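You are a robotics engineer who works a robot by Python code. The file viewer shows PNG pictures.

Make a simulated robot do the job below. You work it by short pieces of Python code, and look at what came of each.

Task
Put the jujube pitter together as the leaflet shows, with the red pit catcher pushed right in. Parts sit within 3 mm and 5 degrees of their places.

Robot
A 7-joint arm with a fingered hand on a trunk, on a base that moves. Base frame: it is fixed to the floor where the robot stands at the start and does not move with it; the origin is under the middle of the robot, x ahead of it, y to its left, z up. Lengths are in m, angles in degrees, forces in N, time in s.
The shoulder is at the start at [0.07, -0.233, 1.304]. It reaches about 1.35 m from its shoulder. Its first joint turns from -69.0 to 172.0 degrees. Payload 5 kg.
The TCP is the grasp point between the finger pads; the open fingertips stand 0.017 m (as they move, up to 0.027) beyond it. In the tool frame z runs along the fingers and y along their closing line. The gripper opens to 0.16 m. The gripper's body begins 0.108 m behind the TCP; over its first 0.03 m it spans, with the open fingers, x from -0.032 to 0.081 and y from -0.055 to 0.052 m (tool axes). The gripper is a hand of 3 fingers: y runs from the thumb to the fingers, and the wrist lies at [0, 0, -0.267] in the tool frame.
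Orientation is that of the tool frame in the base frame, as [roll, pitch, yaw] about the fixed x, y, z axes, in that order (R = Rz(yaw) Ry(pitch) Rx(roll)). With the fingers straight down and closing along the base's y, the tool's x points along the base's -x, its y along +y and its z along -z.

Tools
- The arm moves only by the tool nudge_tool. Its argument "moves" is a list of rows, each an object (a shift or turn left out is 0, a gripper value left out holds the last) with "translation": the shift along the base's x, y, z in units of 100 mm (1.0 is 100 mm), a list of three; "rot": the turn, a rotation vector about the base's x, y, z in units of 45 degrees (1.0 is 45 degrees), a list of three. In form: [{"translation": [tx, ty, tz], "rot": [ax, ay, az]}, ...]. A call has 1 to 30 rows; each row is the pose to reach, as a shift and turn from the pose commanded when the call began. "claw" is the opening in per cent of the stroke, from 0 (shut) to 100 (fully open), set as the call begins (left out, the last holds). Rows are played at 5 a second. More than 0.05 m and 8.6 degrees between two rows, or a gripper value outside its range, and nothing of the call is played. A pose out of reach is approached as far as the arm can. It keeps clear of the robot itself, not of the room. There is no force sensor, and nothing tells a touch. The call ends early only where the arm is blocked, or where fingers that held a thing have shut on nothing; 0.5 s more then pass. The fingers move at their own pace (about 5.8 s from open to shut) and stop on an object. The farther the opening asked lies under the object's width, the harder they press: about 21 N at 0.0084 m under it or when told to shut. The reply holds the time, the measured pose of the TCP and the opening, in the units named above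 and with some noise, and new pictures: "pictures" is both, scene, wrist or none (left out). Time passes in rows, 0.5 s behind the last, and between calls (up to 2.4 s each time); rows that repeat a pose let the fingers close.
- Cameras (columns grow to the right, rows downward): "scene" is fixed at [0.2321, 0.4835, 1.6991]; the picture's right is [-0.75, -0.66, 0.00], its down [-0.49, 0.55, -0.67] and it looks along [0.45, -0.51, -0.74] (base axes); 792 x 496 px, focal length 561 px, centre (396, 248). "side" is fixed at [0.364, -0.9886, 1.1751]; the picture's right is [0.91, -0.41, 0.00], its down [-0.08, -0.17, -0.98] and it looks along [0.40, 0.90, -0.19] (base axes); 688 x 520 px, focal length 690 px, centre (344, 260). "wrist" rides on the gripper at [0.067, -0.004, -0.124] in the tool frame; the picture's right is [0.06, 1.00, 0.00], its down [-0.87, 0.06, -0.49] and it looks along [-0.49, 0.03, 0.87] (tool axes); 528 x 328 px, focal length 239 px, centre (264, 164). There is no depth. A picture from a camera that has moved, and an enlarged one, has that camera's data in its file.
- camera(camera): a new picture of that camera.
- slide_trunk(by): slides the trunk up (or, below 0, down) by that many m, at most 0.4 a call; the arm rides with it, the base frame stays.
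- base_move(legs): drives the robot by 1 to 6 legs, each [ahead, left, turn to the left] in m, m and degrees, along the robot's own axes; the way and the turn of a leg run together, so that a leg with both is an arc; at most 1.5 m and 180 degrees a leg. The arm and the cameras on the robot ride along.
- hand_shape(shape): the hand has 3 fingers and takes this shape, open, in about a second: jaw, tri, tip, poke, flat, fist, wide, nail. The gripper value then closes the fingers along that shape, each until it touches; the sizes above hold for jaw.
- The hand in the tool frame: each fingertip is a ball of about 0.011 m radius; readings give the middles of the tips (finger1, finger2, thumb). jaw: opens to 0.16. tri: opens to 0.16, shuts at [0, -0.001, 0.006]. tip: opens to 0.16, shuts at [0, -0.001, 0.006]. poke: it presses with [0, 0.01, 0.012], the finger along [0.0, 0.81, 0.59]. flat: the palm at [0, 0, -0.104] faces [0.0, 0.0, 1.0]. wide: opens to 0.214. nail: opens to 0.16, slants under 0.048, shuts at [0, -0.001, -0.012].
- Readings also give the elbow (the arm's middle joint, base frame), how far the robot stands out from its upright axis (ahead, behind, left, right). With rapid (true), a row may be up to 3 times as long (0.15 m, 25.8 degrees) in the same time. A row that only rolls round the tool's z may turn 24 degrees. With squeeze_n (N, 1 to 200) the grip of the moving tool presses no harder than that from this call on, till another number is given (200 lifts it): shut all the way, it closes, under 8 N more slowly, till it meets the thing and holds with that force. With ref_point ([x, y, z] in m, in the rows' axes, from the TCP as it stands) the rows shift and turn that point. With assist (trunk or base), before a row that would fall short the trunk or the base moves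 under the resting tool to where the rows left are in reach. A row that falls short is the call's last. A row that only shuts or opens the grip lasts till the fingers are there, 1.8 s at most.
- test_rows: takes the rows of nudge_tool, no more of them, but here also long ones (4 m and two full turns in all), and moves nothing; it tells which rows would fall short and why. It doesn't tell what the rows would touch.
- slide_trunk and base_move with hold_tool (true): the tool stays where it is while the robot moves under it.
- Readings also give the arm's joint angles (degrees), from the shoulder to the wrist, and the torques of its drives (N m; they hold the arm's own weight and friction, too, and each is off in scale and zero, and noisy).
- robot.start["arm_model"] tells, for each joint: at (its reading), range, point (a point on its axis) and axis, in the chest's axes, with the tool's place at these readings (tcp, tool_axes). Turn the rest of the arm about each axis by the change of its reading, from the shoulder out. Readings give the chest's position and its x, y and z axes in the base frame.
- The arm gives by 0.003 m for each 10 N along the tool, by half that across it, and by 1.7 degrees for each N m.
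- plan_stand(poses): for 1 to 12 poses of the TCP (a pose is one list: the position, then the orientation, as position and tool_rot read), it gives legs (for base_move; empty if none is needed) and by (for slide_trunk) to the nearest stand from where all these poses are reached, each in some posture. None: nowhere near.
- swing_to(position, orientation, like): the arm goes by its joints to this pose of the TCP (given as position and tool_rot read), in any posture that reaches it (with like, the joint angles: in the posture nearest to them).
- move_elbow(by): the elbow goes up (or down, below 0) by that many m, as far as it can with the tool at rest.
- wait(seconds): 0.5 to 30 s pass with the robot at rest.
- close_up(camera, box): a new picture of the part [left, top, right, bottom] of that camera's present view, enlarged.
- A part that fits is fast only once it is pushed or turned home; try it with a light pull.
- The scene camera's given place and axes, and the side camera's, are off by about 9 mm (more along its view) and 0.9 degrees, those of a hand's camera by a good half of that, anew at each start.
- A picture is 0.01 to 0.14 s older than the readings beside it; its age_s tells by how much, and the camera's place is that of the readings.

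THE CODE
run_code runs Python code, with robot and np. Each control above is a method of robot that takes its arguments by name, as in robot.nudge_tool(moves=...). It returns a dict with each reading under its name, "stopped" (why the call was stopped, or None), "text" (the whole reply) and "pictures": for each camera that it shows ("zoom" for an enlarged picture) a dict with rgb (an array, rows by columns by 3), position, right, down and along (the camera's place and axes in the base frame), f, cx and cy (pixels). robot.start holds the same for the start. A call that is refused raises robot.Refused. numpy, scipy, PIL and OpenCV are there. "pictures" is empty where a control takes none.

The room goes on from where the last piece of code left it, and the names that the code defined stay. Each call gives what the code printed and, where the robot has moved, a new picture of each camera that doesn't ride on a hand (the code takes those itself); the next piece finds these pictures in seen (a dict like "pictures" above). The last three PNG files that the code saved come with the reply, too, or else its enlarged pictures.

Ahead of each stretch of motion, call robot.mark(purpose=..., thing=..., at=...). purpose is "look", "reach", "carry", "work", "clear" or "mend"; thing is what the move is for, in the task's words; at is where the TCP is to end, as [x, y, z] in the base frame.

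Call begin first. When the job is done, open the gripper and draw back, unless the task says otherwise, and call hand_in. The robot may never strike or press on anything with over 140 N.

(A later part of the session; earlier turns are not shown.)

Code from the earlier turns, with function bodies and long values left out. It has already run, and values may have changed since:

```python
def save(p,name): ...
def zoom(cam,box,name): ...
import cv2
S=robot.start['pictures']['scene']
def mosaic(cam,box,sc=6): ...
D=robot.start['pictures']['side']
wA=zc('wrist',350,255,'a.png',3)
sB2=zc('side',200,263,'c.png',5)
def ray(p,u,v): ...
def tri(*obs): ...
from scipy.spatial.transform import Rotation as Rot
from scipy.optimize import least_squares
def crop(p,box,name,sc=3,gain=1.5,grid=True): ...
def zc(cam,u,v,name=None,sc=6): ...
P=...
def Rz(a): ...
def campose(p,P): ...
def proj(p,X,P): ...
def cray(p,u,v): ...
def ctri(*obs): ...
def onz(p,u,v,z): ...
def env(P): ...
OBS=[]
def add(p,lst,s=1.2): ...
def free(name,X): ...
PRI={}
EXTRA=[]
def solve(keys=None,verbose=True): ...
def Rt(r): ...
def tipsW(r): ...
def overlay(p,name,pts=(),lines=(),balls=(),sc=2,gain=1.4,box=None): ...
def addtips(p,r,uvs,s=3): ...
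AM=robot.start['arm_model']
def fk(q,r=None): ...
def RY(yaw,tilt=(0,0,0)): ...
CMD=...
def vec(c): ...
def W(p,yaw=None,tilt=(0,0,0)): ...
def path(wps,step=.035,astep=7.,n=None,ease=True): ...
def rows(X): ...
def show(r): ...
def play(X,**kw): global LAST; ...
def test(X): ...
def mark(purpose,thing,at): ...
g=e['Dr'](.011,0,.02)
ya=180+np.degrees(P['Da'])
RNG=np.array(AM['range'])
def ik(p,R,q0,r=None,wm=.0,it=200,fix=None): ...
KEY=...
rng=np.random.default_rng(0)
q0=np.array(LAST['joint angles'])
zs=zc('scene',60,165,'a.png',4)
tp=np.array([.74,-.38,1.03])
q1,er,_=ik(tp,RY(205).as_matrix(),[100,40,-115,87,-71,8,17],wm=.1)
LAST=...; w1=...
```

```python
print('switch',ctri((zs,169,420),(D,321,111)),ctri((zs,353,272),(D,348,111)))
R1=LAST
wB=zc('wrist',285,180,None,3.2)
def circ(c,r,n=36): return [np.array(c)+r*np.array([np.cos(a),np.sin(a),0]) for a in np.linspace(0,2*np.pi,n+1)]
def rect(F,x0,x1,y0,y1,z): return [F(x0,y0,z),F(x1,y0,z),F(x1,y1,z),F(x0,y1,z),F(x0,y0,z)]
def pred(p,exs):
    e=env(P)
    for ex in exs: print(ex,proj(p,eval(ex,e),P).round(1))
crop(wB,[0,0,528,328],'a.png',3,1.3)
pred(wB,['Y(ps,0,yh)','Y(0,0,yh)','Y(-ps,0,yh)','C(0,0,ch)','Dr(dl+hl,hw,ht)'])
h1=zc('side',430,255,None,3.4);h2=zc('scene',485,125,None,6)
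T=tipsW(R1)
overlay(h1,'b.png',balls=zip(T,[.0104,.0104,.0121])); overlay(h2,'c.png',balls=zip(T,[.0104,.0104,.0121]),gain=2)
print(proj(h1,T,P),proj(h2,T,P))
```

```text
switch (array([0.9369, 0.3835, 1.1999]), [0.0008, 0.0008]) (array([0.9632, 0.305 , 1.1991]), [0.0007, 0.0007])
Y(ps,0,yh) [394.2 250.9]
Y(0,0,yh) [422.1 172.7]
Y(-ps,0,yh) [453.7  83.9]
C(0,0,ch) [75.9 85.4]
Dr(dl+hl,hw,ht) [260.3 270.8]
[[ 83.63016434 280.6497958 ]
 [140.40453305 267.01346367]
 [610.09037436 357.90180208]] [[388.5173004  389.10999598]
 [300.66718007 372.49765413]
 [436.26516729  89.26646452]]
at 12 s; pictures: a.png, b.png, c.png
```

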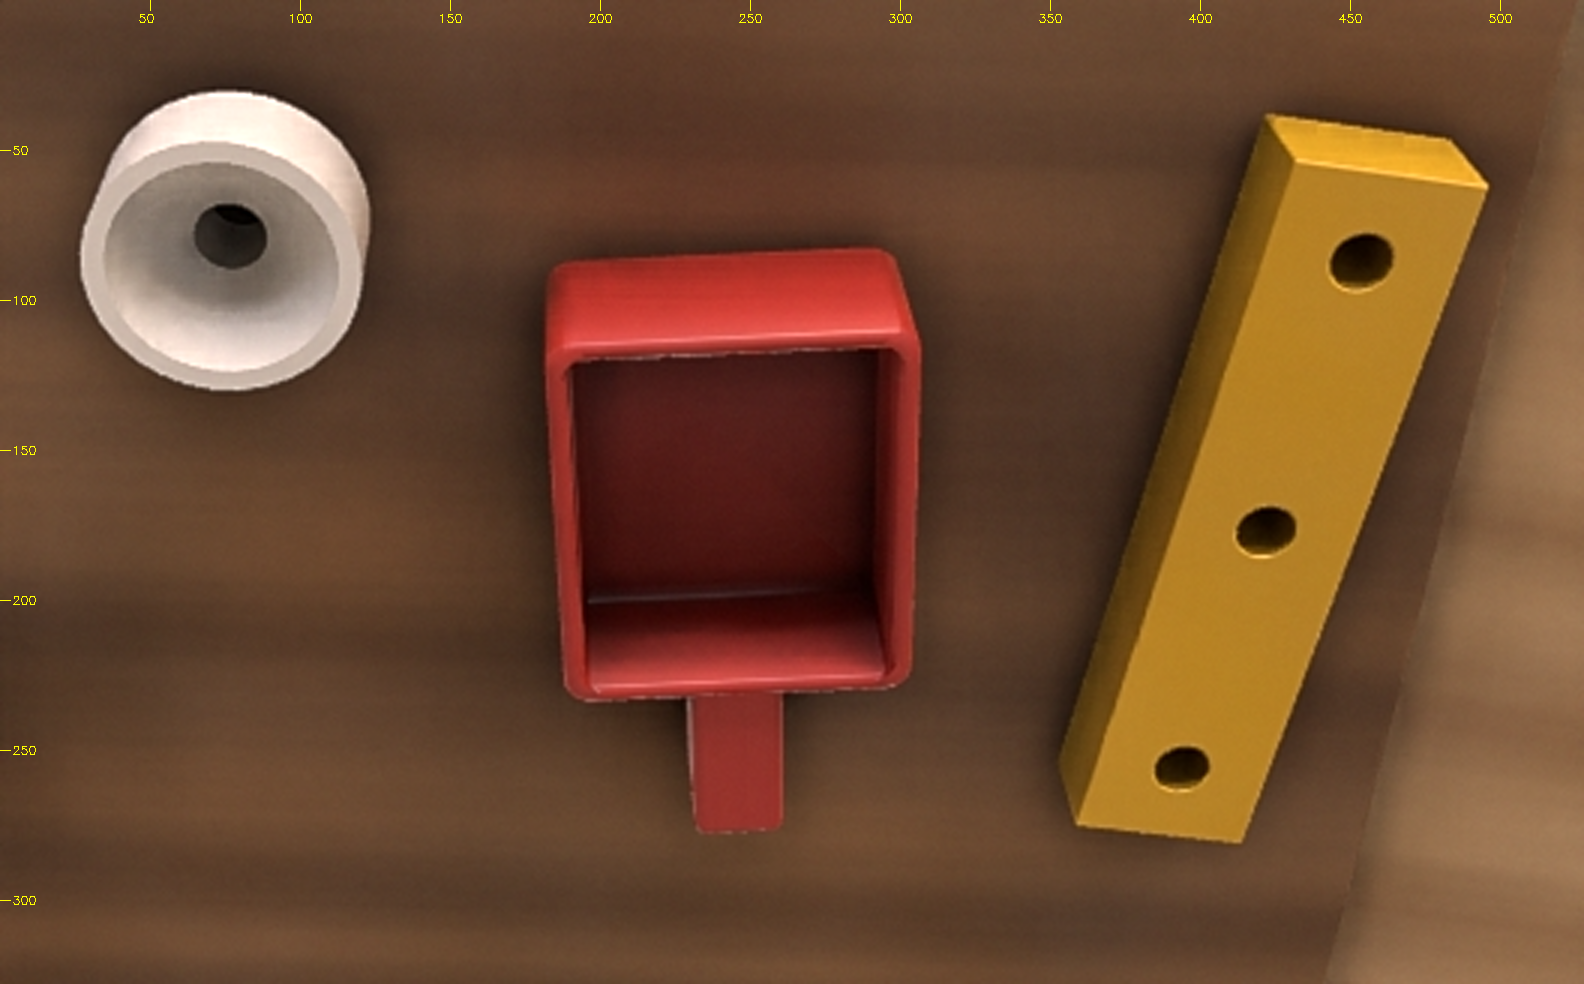

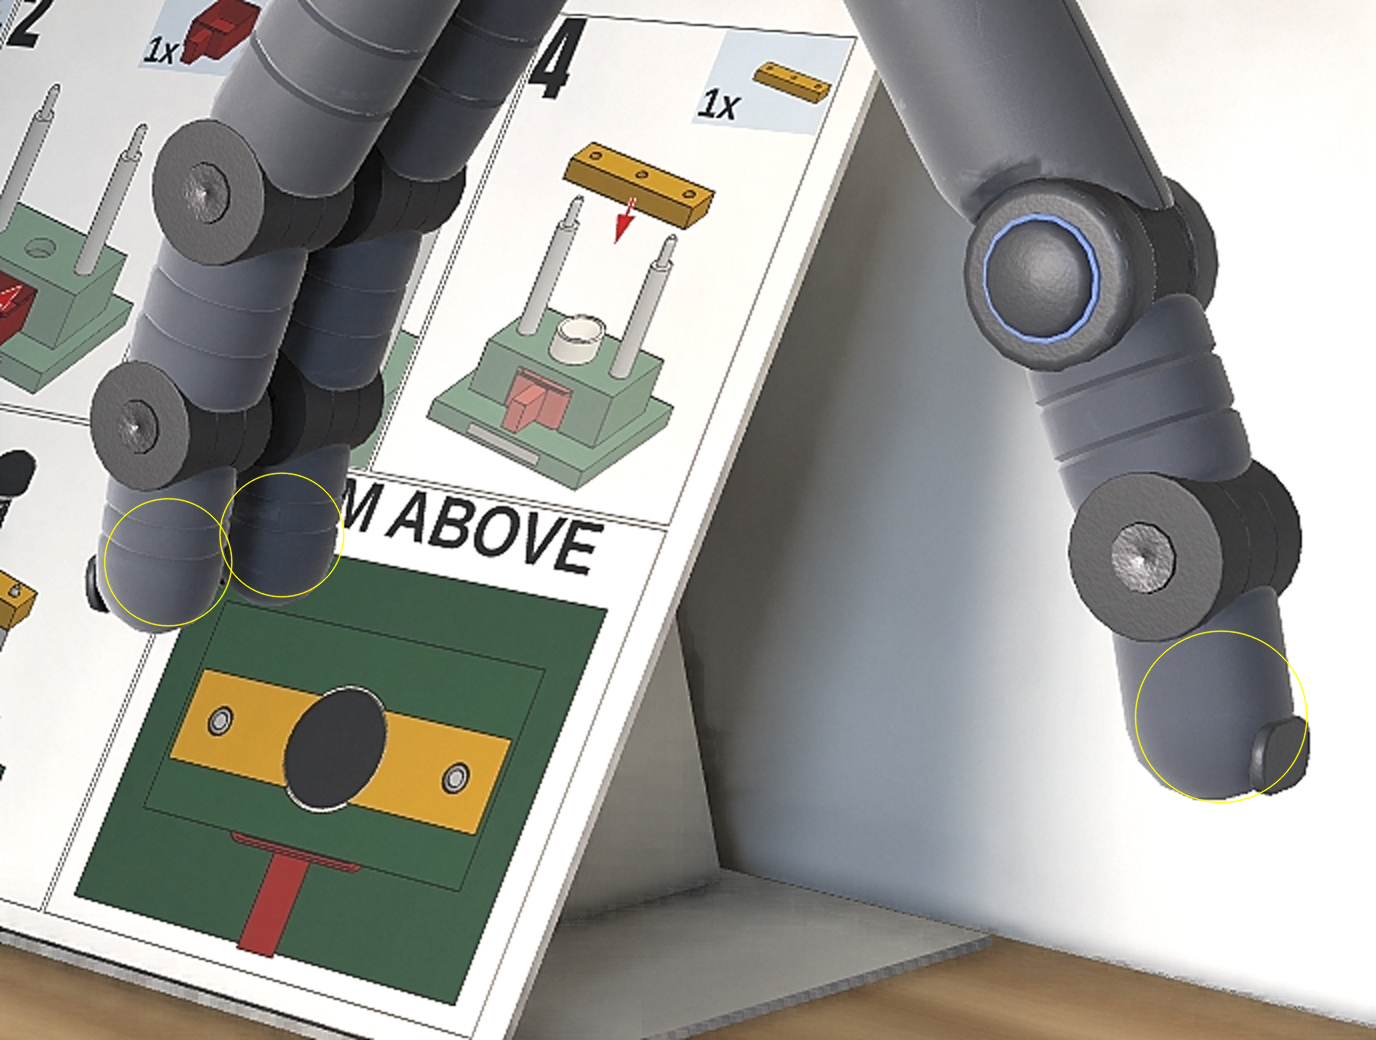

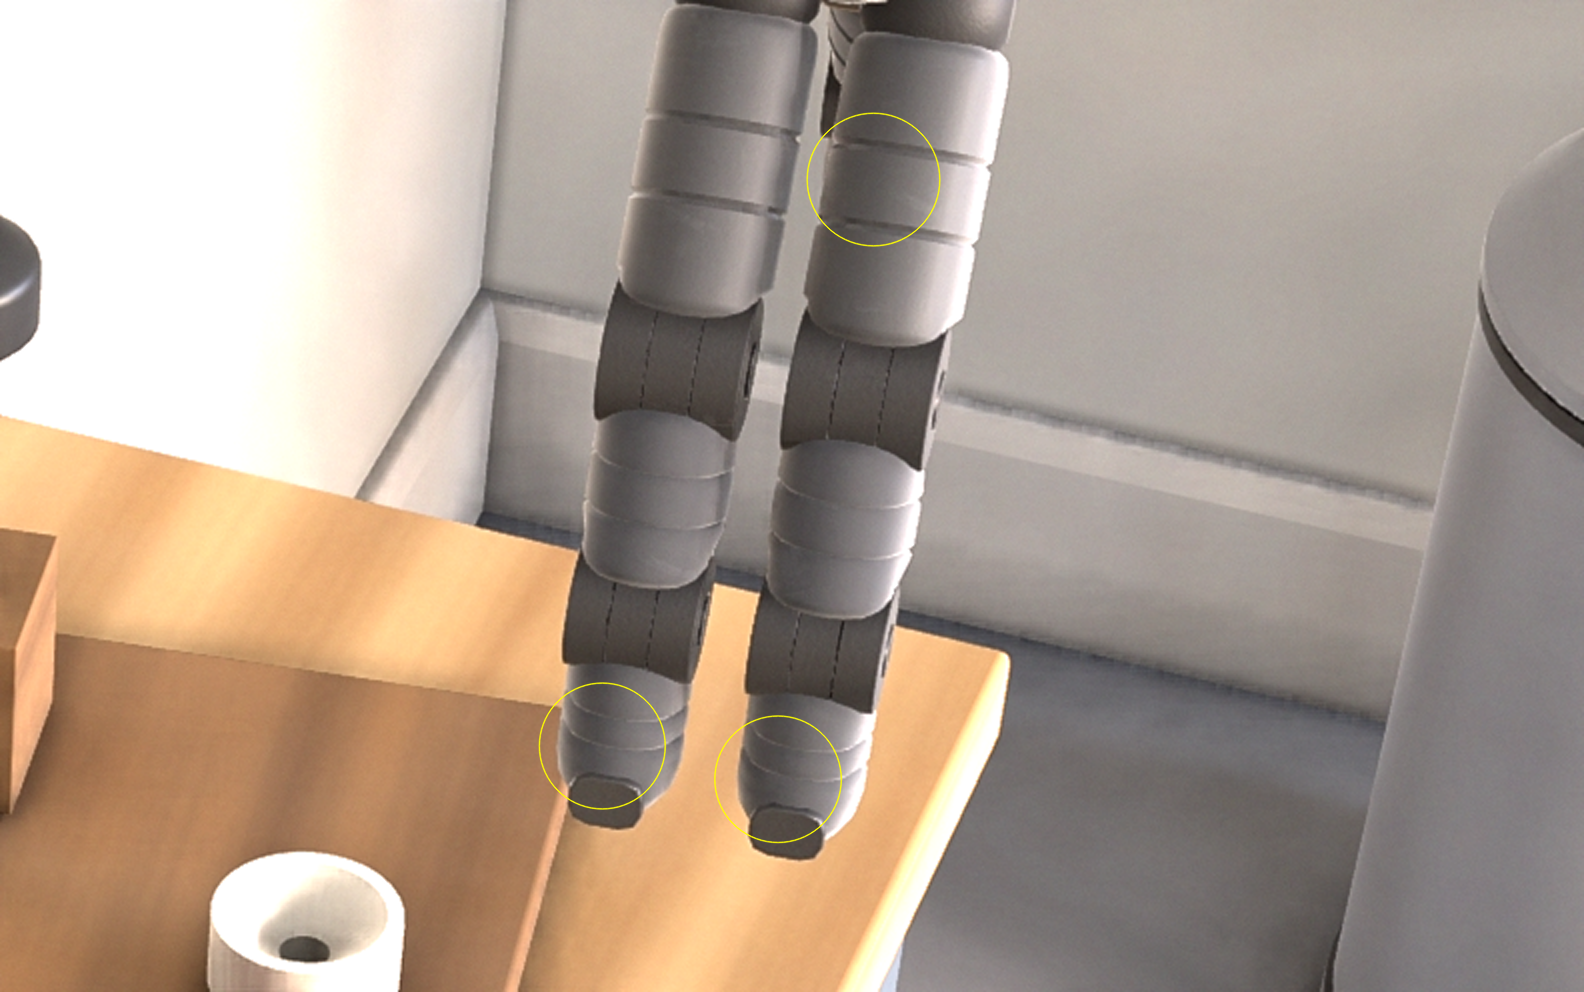

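```python
ST={}
def station(i,r,st=.0006,sr=.002):
    ST[i]={k:r[k] for k in ('position','tool_rot','fingertips')}
    for k in 'xyz': P[f's{i}{k}']=0.;PRI[f's{i}{k}']=(0,st)
    for k in 'abc': P[f's{i}{k}']=0.;PRI[f's{i}{k}']=(0,sr)
    ST[i]['R']=Rt(r);ST[i]['p']=np.array(r['position'])
def stoff(i,P): return np.array([P[f's{i}{k}'] for k in 'xyz']),cv2.Rodrigues(np.array([P[f's{i}{k}'] for k in 'abc']))[0]
def campose(p,P):
    c=p['cam']
    R=np.array([p['right'],p['down'],p['along']]).T
    o=np.array(p['position'])+R@np.array([P[c+k] for k in 'xyz'])
    R=R@cv2.Rodrigues(np.array([P[c+k] for k in 'abc']))[0]
    if 'st' in p:
        t,Q=stoff(p['st'],P);c0=ST[p['st']]['p'];o=c0+t+Q@(o-c0);R=Q@R
    return o,R
_env=env
def env(P):
    e=_env(P)
    def TL(i,*v):
        t,Q=stoff(i,P);return ST[i]['p']+t+Q@ST[i]['R']@v
    e['TL']=TL;e['tip']=lambda i,j:TL(i,*ST[i]['fingertips'][j])
    return e
def solve(keys=None,verbose=True,showk=None):
    keys=keys or list(P)
    x0=np.array([P[k] for k in keys])
    G={}
    for o in OBS: G.setdefault(id(o[0]),[]).append(o)
    G=[(g[0][0],compile('['+','.join(o[2] for o in g)+']','x','eval'),np.array([o[3] for o in g]),np.array([o[4] for o in g])[:,None]) for g in G.values()]
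    def res(x):
        Q=dict(P);Q.update(zip(keys,x));e=env(Q)
        r=[((proj(p,np.array(eval(c,e)),Q)-uv)/s).ravel() for p,c,uv,s in G]
        r.append([(Q[k]-m)/s for k,(m,s) in PRI.items()])
        r.append((x-x0)/1.0)
        for f in EXTRA: r.append(f(Q,e))
        return np.concatenate(r)
    o=least_squares(res,x0,loss='soft_l1',f_scale=2,x_scale=.001,ftol=1e-5)
    P.update(zip(keys,map(float,o.x)))
    sd=np.sqrt(np.diag(np.linalg.inv(o.jac.T@o.jac)))
    if verbose:
        print(', '.join(f'{k}={P[k]*1e3:.1f}±{s*1e3:.1f}' for k,s in zip(keys,sd) if s<.5 and (showk is None or k.startswith(showk))))
        e=env(P)
        for p,c,ex,uv,s in OBS:
            d=proj(p,eval(c,e),P)-uv
            if np.abs(d).max()>2*s: print(p['cam'],p.get('st'),ex,d.round(1))
        print('cost',o.cost,len(OBS))
def addS(p,lst,sc,s=1.2,off=(0,0)): add(p,[(ex,(u+.5)/sc-.5+off[0],(v+.5)/sc-.5+off[1]) for ex,u,v in lst],s)
station(0,robot.start);station(1,R1)
wA['st']=0;wB['st']=1;w1['st']=1
for n,i in enumerate(range(len(OBS)-6,len(OBS))):
    p,c,ex,uv,s=OBS[i];ex=f'tip(0,{n%3})';OBS[i]=(p,compile(ex,'x','eval'),ex,uv,s)
addS(h1,[('tip(1,0)',161,569),('tip(1,1)',275,541),('tip(1,2)',1210,714)],2,2.5)
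addS(h2,[('tip(1,0)',802,777),('tip(1,1)',620,746)],2,2.5)
addS(wB,[('Y(ps,0,yh)',1182,769),('Y(0,0,yh)',1266,532),('Y(-ps,0,yh)',1361,262),('C(0,0,ch)',221,266),('Y(-yl,-yw,yh)',1295,161),('Y(-yl,yw,yh)',1489,187),('Y(-yl,-yw,0)',1267,113),('Y(-yl,yw,0)',1451,138),('Y(yl,-yw,yh)',1076,825),('Y(yl,yw,yh)',1242,843),('Dr(dl+hl,hw,ht)',783,829),('Dr(dl+hl,-hw,ht)',694,833)],3,1)
addS(wB,[('Dr(dl,dw,dh)',911,687),('Dr(dl,-dw,dh)',565,704),('Dr(-dl,-dw,dh)',545,346),('Dr(-dl,dw,dh)',922,331)],3,2)
solve()
```

```text
Bx=653.4±1.8, By=309.1±2.4, Bz=893.5±1.2, Ba=-5.6±3.0, bf=30.0±0.3, bb=34.4±0.4, bw=61.5±0.3, bh=37.2±0.3, ps=45.9±0.2, hp=102.3±0.5, hs=81.1±0.4, tw=27.4±0.2, tt=7.5±0.4, Yx=808.9±1.0, Yy=-223.5±1.1, Ya=350.9±3.1, yl=59.7±0.2, yw=13.7±0.1, yh=15.6±0.2, Dx=839.5±1.0, Dy=-298.9±1.1, Da=547.5±5.1, dl=31.0±0.3, dw=25.7±0.3, dh=26.7±0.4, hl=28.8±0.6, hw=6.5±0.2, ht=24.0±0.3, hb=4.5±0.7, Tz=849.4±0.9, Cx=838.3±0.9, Cy=-380.4±1.0, ch=23.7±0.4, Kx=948.4±1.2, Ky=-399.9±1.2, Ka=461.9±6.7, kw=19.7±0.1, kh=41.7±0.3, scenex=-7.6±2.9, sceney=-1.7±1.7, scenez=-12.7±3.7, scenea=5.7±1.3, sceneb=6.0±2.2, scenec=7.8±2.0, sidex=2.4±1.5, sidey=1.4±1.0, sidez=3.6±2.2, sidea=-5.4±1.4, sideb=7.6±2.3, sidec=-3.2±1.2, wristx=2.9±1.5, wristy=3.7±1.2, wristz=8.2±1.0, wrista=0.4±3.0, wristb=5.5±3.9, wristc=-0.5±2.9, t1x=853.0±1.2, t1y=-497.3±1.2, t2x=1029.7±1.6, t2y=-408.4±1.5, s0x=0.2±0.6, s0y=0.0±0.6, s0z=0.2±0.5, s0a=-0.4±1.7, s0b=-0.9±1.7, s0c=0.4±1.6, s1x=-0.3±0.6, s1y=-0.1±0.6, s1z=-0.2±0.5, s1a=-1.3±1.9, s1b=0.8±1.9, s1c=0.5±1.8
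scene None B(-bf,-bw,-bh) [ 2.5 -0.6]
scene None Dr(dl+hl,hw,ht) [-0.5 -3.9]
cost 43.57394195525139 113
at 12 s; pictures: none, as the robot has not moved
```

```python
e=env(P);ya=180+np.degrees(P['Da'])
g=e['Dr'](.010,0,.021)
mark('reach','red pit catcher',g)
X=path([W(g+[-.005,-.004,.085],ya),W(g+[0,0,.045],ya)],n=14)
test(X)
r=play(X,claw=42)
def wcam(st=None,name=None):
    p=robot.camera(camera='wrist')['pictures']['wrist'];p['cam']='wrist'
    if st is not None:p['st']=st
    if name: save(p,name)
    return p
station(2,r);w2=wcam(2)
crop(w2,[0,0,528,328],'a.png',3,1.3)
```

```text
every row is in reach
fingertips at the last pose, as now bent (base frame): [[0.788, -0.225, 0.909], [0.814, -0.209, 0.909], [0.896, -0.372, 0.91]]
{'stopped': None, 't': 15.2, 'position': [0.8472, -0.2923, 0.9156], 'tool_rot': [179.7, 0.0, -148.9], 'width': 0.0675, 'fingertips': [[0.0158, 0.0436, 0.0056], [-0.0153, 0.0439, 0.0055], [-0.001, -0.0466, 0.0048]], 'joint angles': [107.3, 36.6, -122.3, 90.2, -68.0, 13.7, 21.3], 'joint torques': [48.43, -5.04, 18.93, -3.48, 0.35, -0.09, 0.13], 'elbow': [0.5246, -0.5425, 1.4208], 'trunk travel left (down, up)': [-0.694, 0.246]}
err mm [-0.9  1.4  0.2] deg [ 0.26  0.16 -0.27]
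at 15 s; pictures: scene, side, a.png
```

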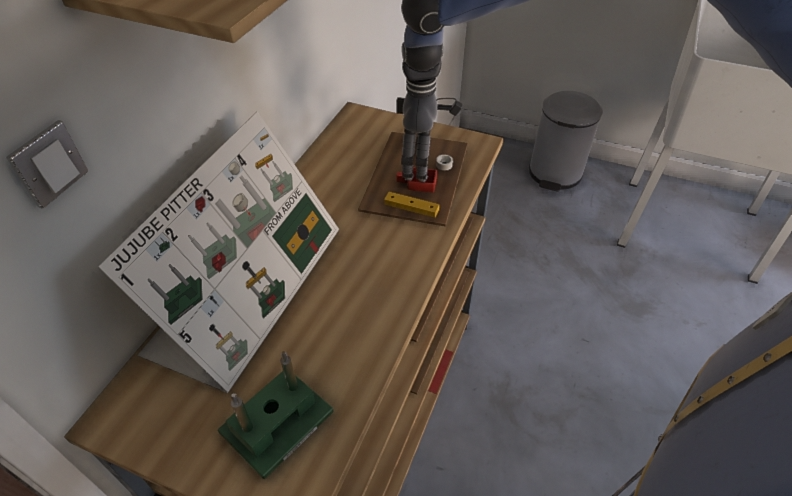

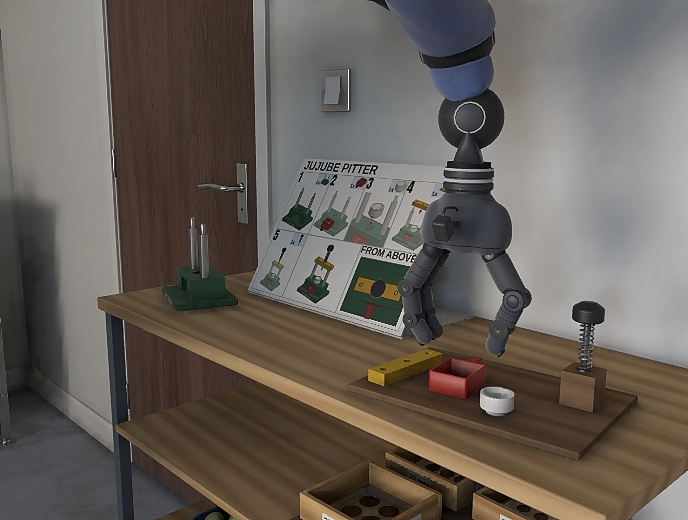

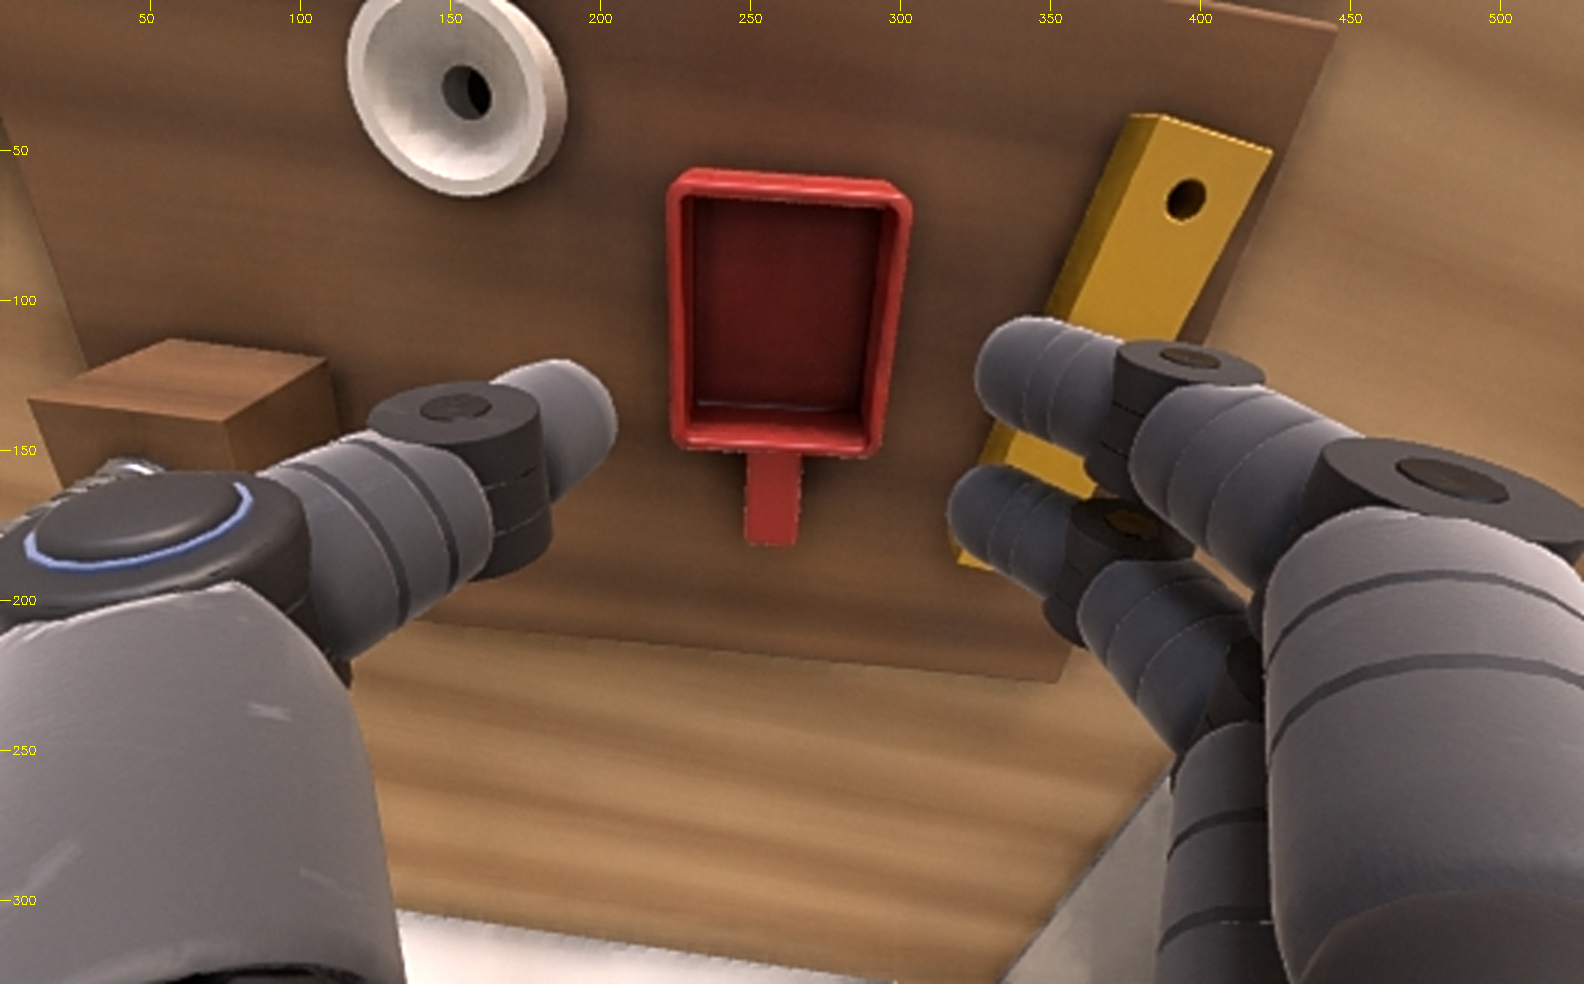

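```python
def wz(u,v,sc,st):
    p=zc('wrist',u,v,None,sc);p['st']=st;return p
RAD=[.0104,.0104,.0121]
def ballline(p,X,r):
    o,R=campose(p,P);d=X-o;L=np.linalg.norm(d);d/=L
    a=np.cross(d,[0.1,0.2,1]);a/=np.linalg.norm(a);b=np.cross(d,a)
    c=X-d*r*r/L;rr=r*np.sqrt(1-(r/L)**2)
    return [c+rr*(a*np.cos(t)+b*np.sin(t)) for t in np.linspace(0,2*np.pi,49)]
def tiplines(p,i):
    e=env(P);return [ballline(p,e['tip'](i,j),RAD[j]) for j in range(3)]
wC=wz(265,125,2.2,2)
e=env(P)
def drl(F): return [rect(F,-P['dl'],P['dl'],-P['dw'],P['dw'],P['dh']),rect(F,P['dl'],P['dl']+P['hl'],-P['hw'],P['hw'],P['ht'])]
overlay(wC,'a.png',lines=drl(e['Dr'])+tiplines(wC,2),sc=3,gain=1.2)
h1=zc('side',460,360,None,5);h2=zc('scene',418,175,None,6)
overlay(h1,'b.png',lines=drl(e['Dr'])+tiplines(h1,2));overlay(h2,'c.png',lines=drl(e['Dr'])+tiplines(h2,2),gain=1.8)
for p,sc in ((wC,3),(h1,2),(h2,2)): print([((proj(p,e['tip'](2,j),P)+.5)*sc-.5).round() for j in range(3)])
```

```text
[array([1285.,  501.]), array([1214.,  819.]), array([208., 625.])]
[array([335., 284.]), array([445., 225.]), array([1058.,  376.])]
[array([851., 519.]), array([683., 501.]), array([829., 208.])]
at 15 s; pictures: a.png, b.png, c.png
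```

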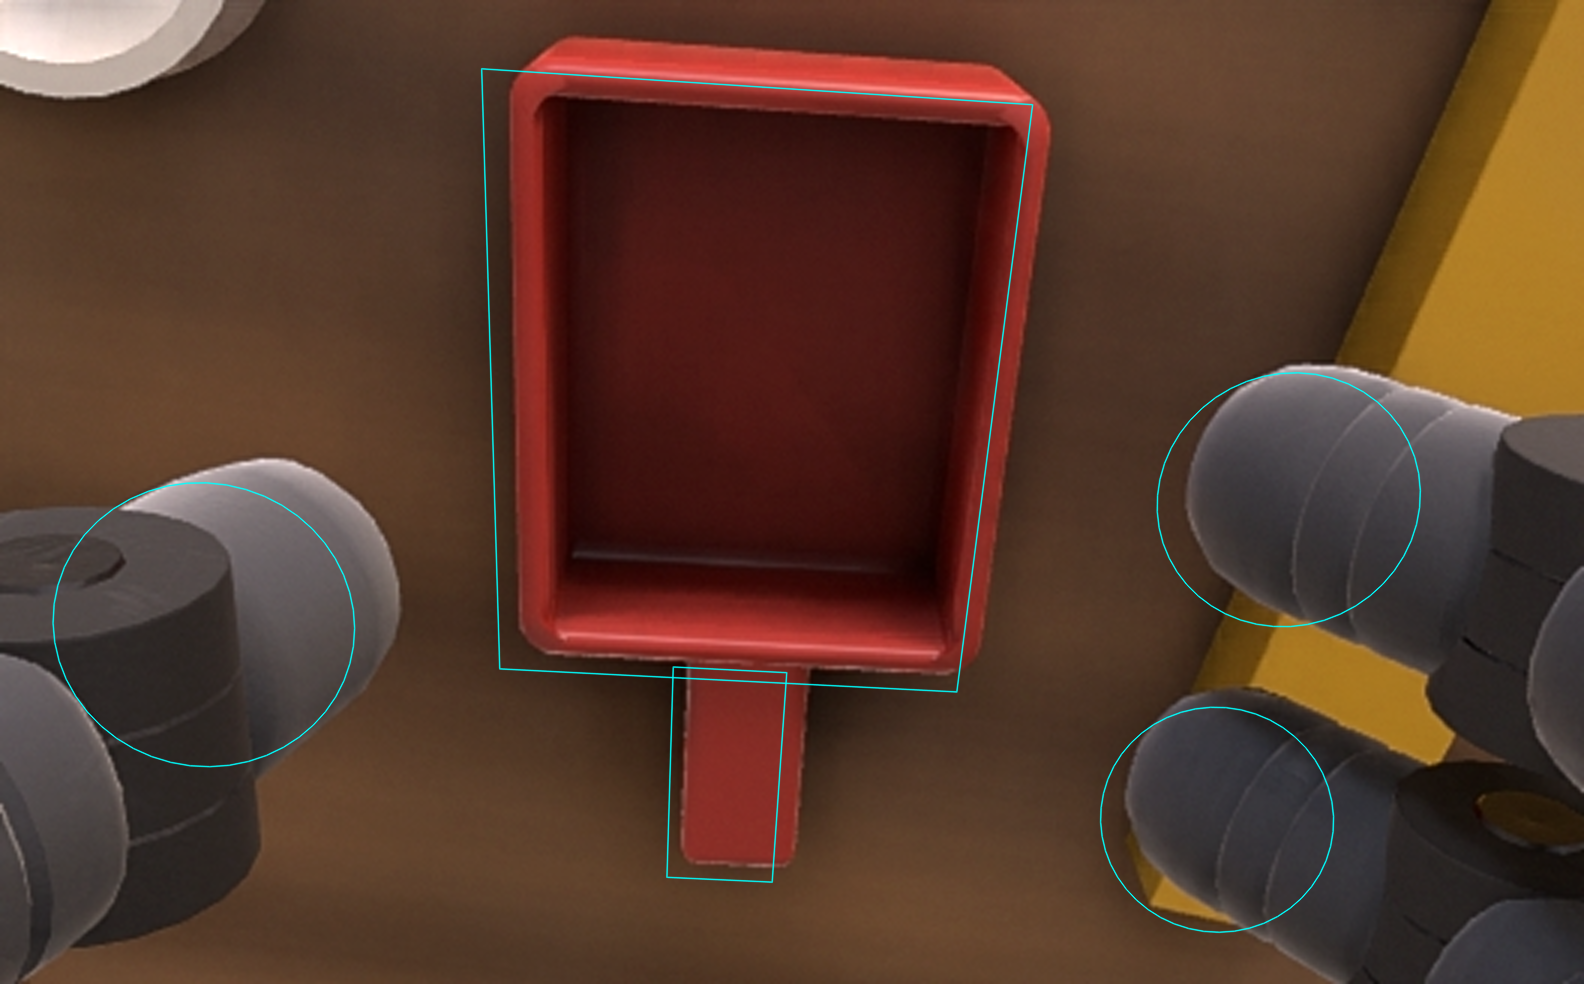

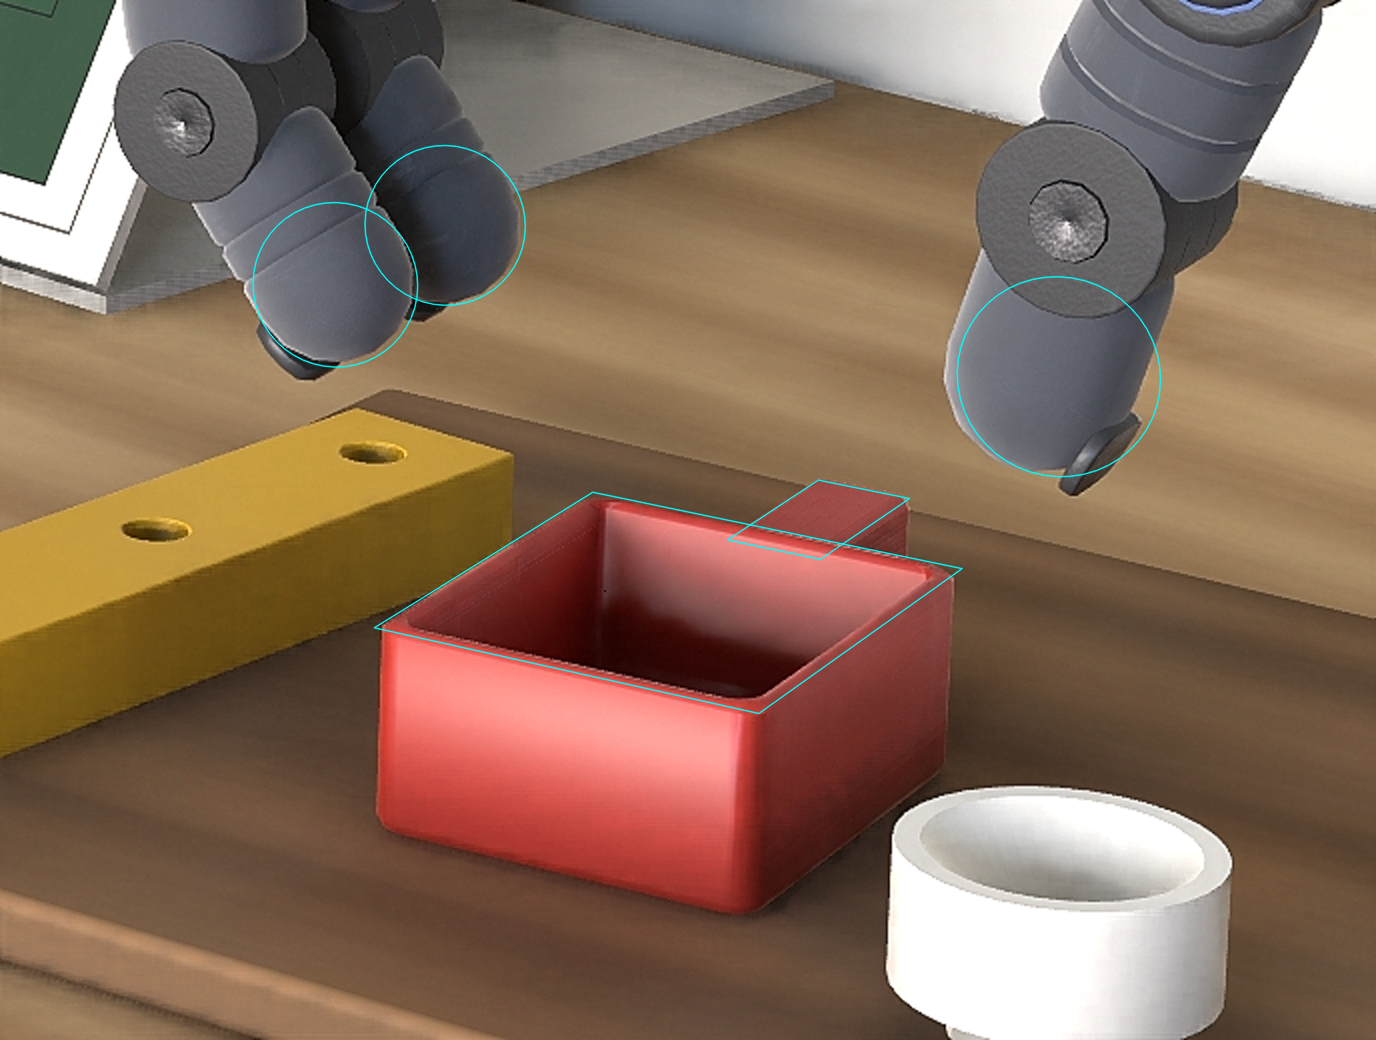

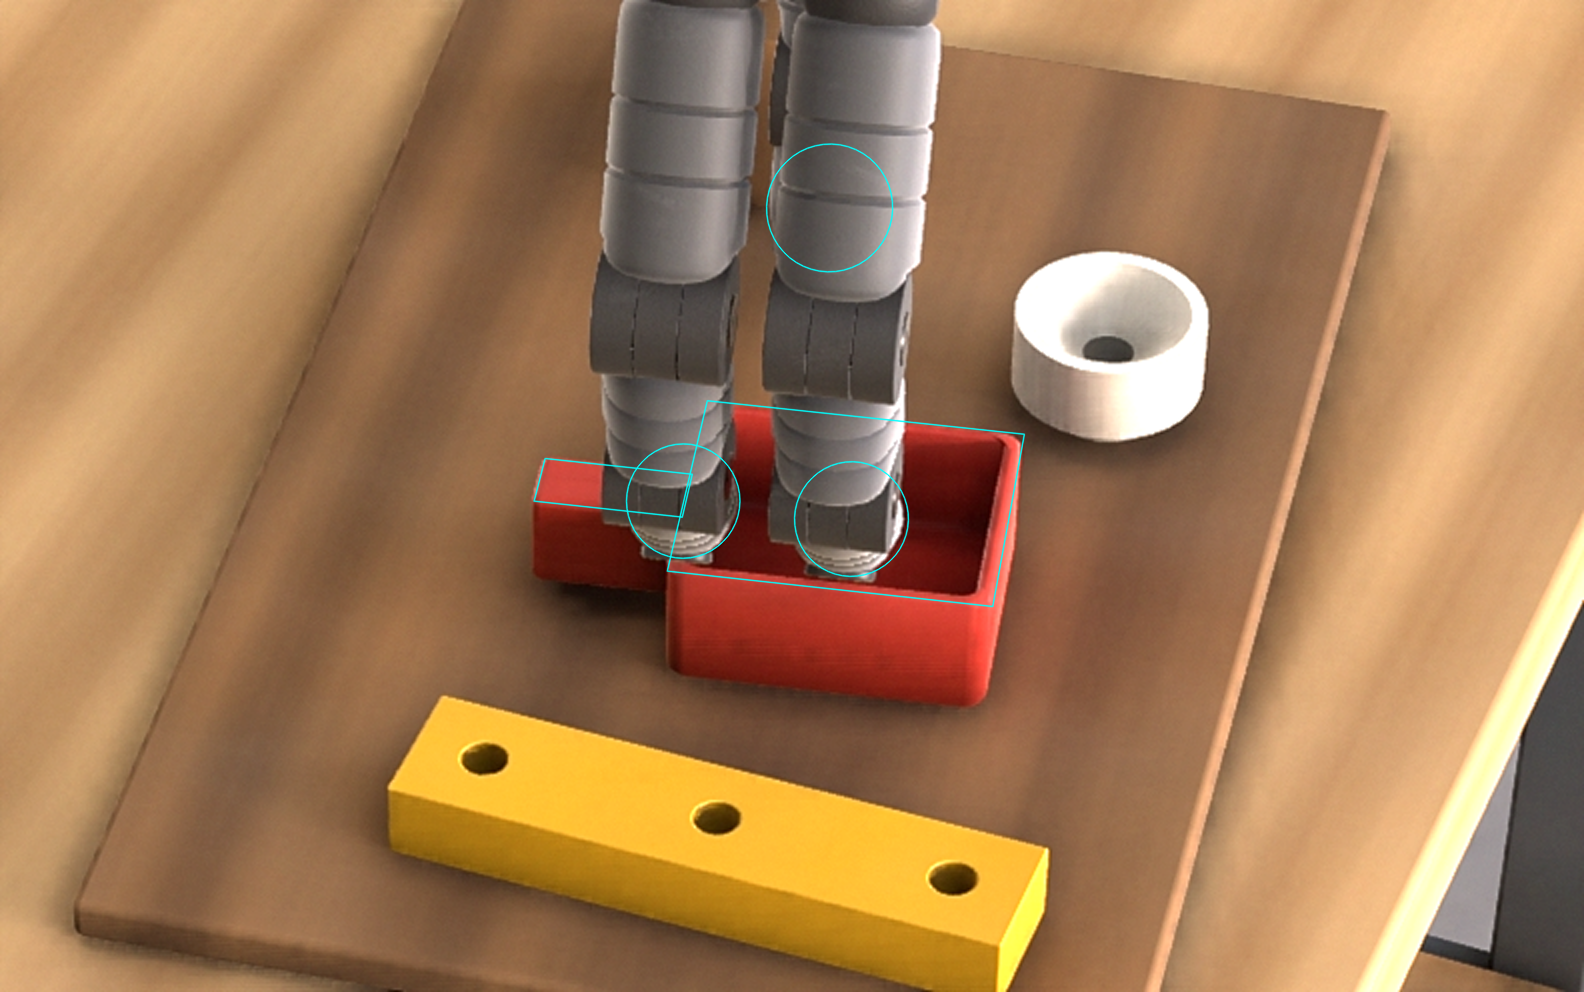

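```python
addS(wC,[('Dr(dl+hl,hw,ht)',794,867),('Dr(dl+hl,-hw,ht)',681,862),('Dr(dl,dw,dh)',977,676),('Dr(dl,-dw,dh)',520,652),('Dr(-dl,-dw,dh)',510,65),('Dr(-dl,dw,dh)',1054,99)],3,1.5)
addS(wC,[('tip(2,0)',1315,493),('tip(2,1)',1240,802),('tip(2,2)',245,603)],3,3)
addS(w2,[('Y(-ps,0,yh)',1185,201),('Y(-yl,-yw,yh)',1161,114),('Y(-yl,yw,yh)',1274,150),('Y(-yl,-yw,0)',1129,114),('Y(yl,-yw,yh)',958,564),('K(-kw,-kw,kh)',28,400),('K(-kw,kw,kh)',220,422),('K(-kw,kw,0)',326,358),('K(-kw,-kw,0)',171,338)],3,.7)
addS(h1,[('tip(2,0)',333,279),('tip(2,1)',441,224),('tip(2,2)',1047,371)],2,2.5)
addS(h2,[('tip(2,0)',849,517),('tip(2,1)',682,500)],2,2.5)
solve()
```

```text
Bx=653.1±1.4, By=309.2±1.6, Bz=893.0±1.0, Ba=-5.1±2.7, bf=29.9±0.2, bb=34.6±0.3, bw=61.6±0.3, bh=37.2±0.3, ps=45.9±0.2, hp=102.4±0.4, hs=81.3±0.4, tw=27.5±0.2, tt=7.6±0.4, Yx=809.1±0.6, Yy=-224.0±0.6, Ya=351.3±2.7, yl=59.9±0.2, yw=13.8±0.1, yh=15.7±0.2, Dx=840.0±0.6, Dy=-299.3±0.6, Da=546.2±3.8, dl=30.8±0.2, dw=25.8±0.2, dh=26.7±0.3, hl=28.8±0.4, hw=6.6±0.2, ht=24.1±0.3, hb=4.7±0.7, Tz=848.9±0.6, Cx=838.9±0.6, Cy=-381.2±0.6, ch=23.8±0.3, Kx=949.0±0.8, Ky=-400.5±0.7, Ka=463.0±6.1, kw=19.7±0.1, kh=41.8±0.3, scenex=-6.6±2.6, sceney=-1.1±1.6, scenez=-13.2±2.7, scenea=6.2±1.3, sceneb=5.2±2.0, scenec=7.6±1.7, sidex=2.3±1.4, sidey=1.4±1.0, sidez=1.3±1.9, sidea=-5.6±1.3, sideb=7.8±1.8, sidec=-3.7±1.1, wristx=-0.2±0.6, wristy=5.9±0.5, wristz=6.8±0.5, wrista=5.2±2.3, wristb=9.1±2.3, wristc=-0.5±2.3, t1x=853.5±1.0, t1y=-498.1±1.0, t2x=1030.6±1.2, t2y=-409.1±1.0, s0x=0.2±0.5, s0y=-0.1±0.5, s0z=0.2±0.5, s0a=-0.4±1.7, s0b=-1.3±1.8, s0c=0.7±1.6, s1x=-0.5±0.5, s1y=0.1±0.4, s1z=-0.5±0.5, s1a=-0.5±1.6, s1b=4.0±2.2, s1c=2.7±1.9, s2x=0.2±0.5, s2y=-0.1±0.5, s2z=0.3±0.5, s2a=-0.6±1.8, s2b=-1.0±1.9, s2c=-2.2±1.9
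scene None B(-bf,-bw,-bh) [ 2.5 -0.5]
scene None Dr(dl+hl,hw,ht) [-0.4 -3.8]
side None Dr(dl+hl,hw,ht) [-2.8  0.6]
cost 57.08446688501665 136
at 15 s; pictures: none, as the robot has not moved
```

```python
e=env(P);ya=180+np.degrees(P['Da'])
g=e['Dr'](.0095,0,.0235)
mark('reach','red pit catcher',g)
r=play(path([W(g+[.0005,-.0009,0],ya+.2)],n=5))
if np.linalg.norm(np.array(r['position'])-g)<.002:
    r=play(vec(CMD),claw=24,squeeze_n=15)
station(3,r)
wD=wz(265,135,1.9,3)
e=env(P)
overlay(wD,'a.png',lines=drl(e['Dr'])+tiplines(wD,3),sc=3,gain=1.2)
h1=zc('side',460,370,None,5)
overlay(h1,'b.png',lines=drl(e['Dr'])+tiplines(h1,3))
```

```text
{'stopped': None, 't': 16.5, 'position': [0.8496, -0.2963, 0.8729], 'tool_rot': [179.9, -0.2, -148.6], 'width': 0.0675, 'fingertips': [[0.0158, 0.0436, 0.0056], [-0.0153, 0.0439, 0.0055], [-0.001, -0.0466, 0.0048]], 'joint angles': [104.7, 36.0, -123.7, 88.9, -65.3, 12.1, 20.7], 'joint torques': [49.13, -3.87, 18.15, -2.51, 0.27, -0.11, 0.18], 'elbow': [0.5346, -0.5386, 1.4052], 'trunk travel left (down, up)': [-0.694, 0.246]}
err mm [ 1.  -1.1  0.5] deg [-0.02  0.22 -0.1 ]
at 17 s; pictures: scene, side, a.png, b.png
```

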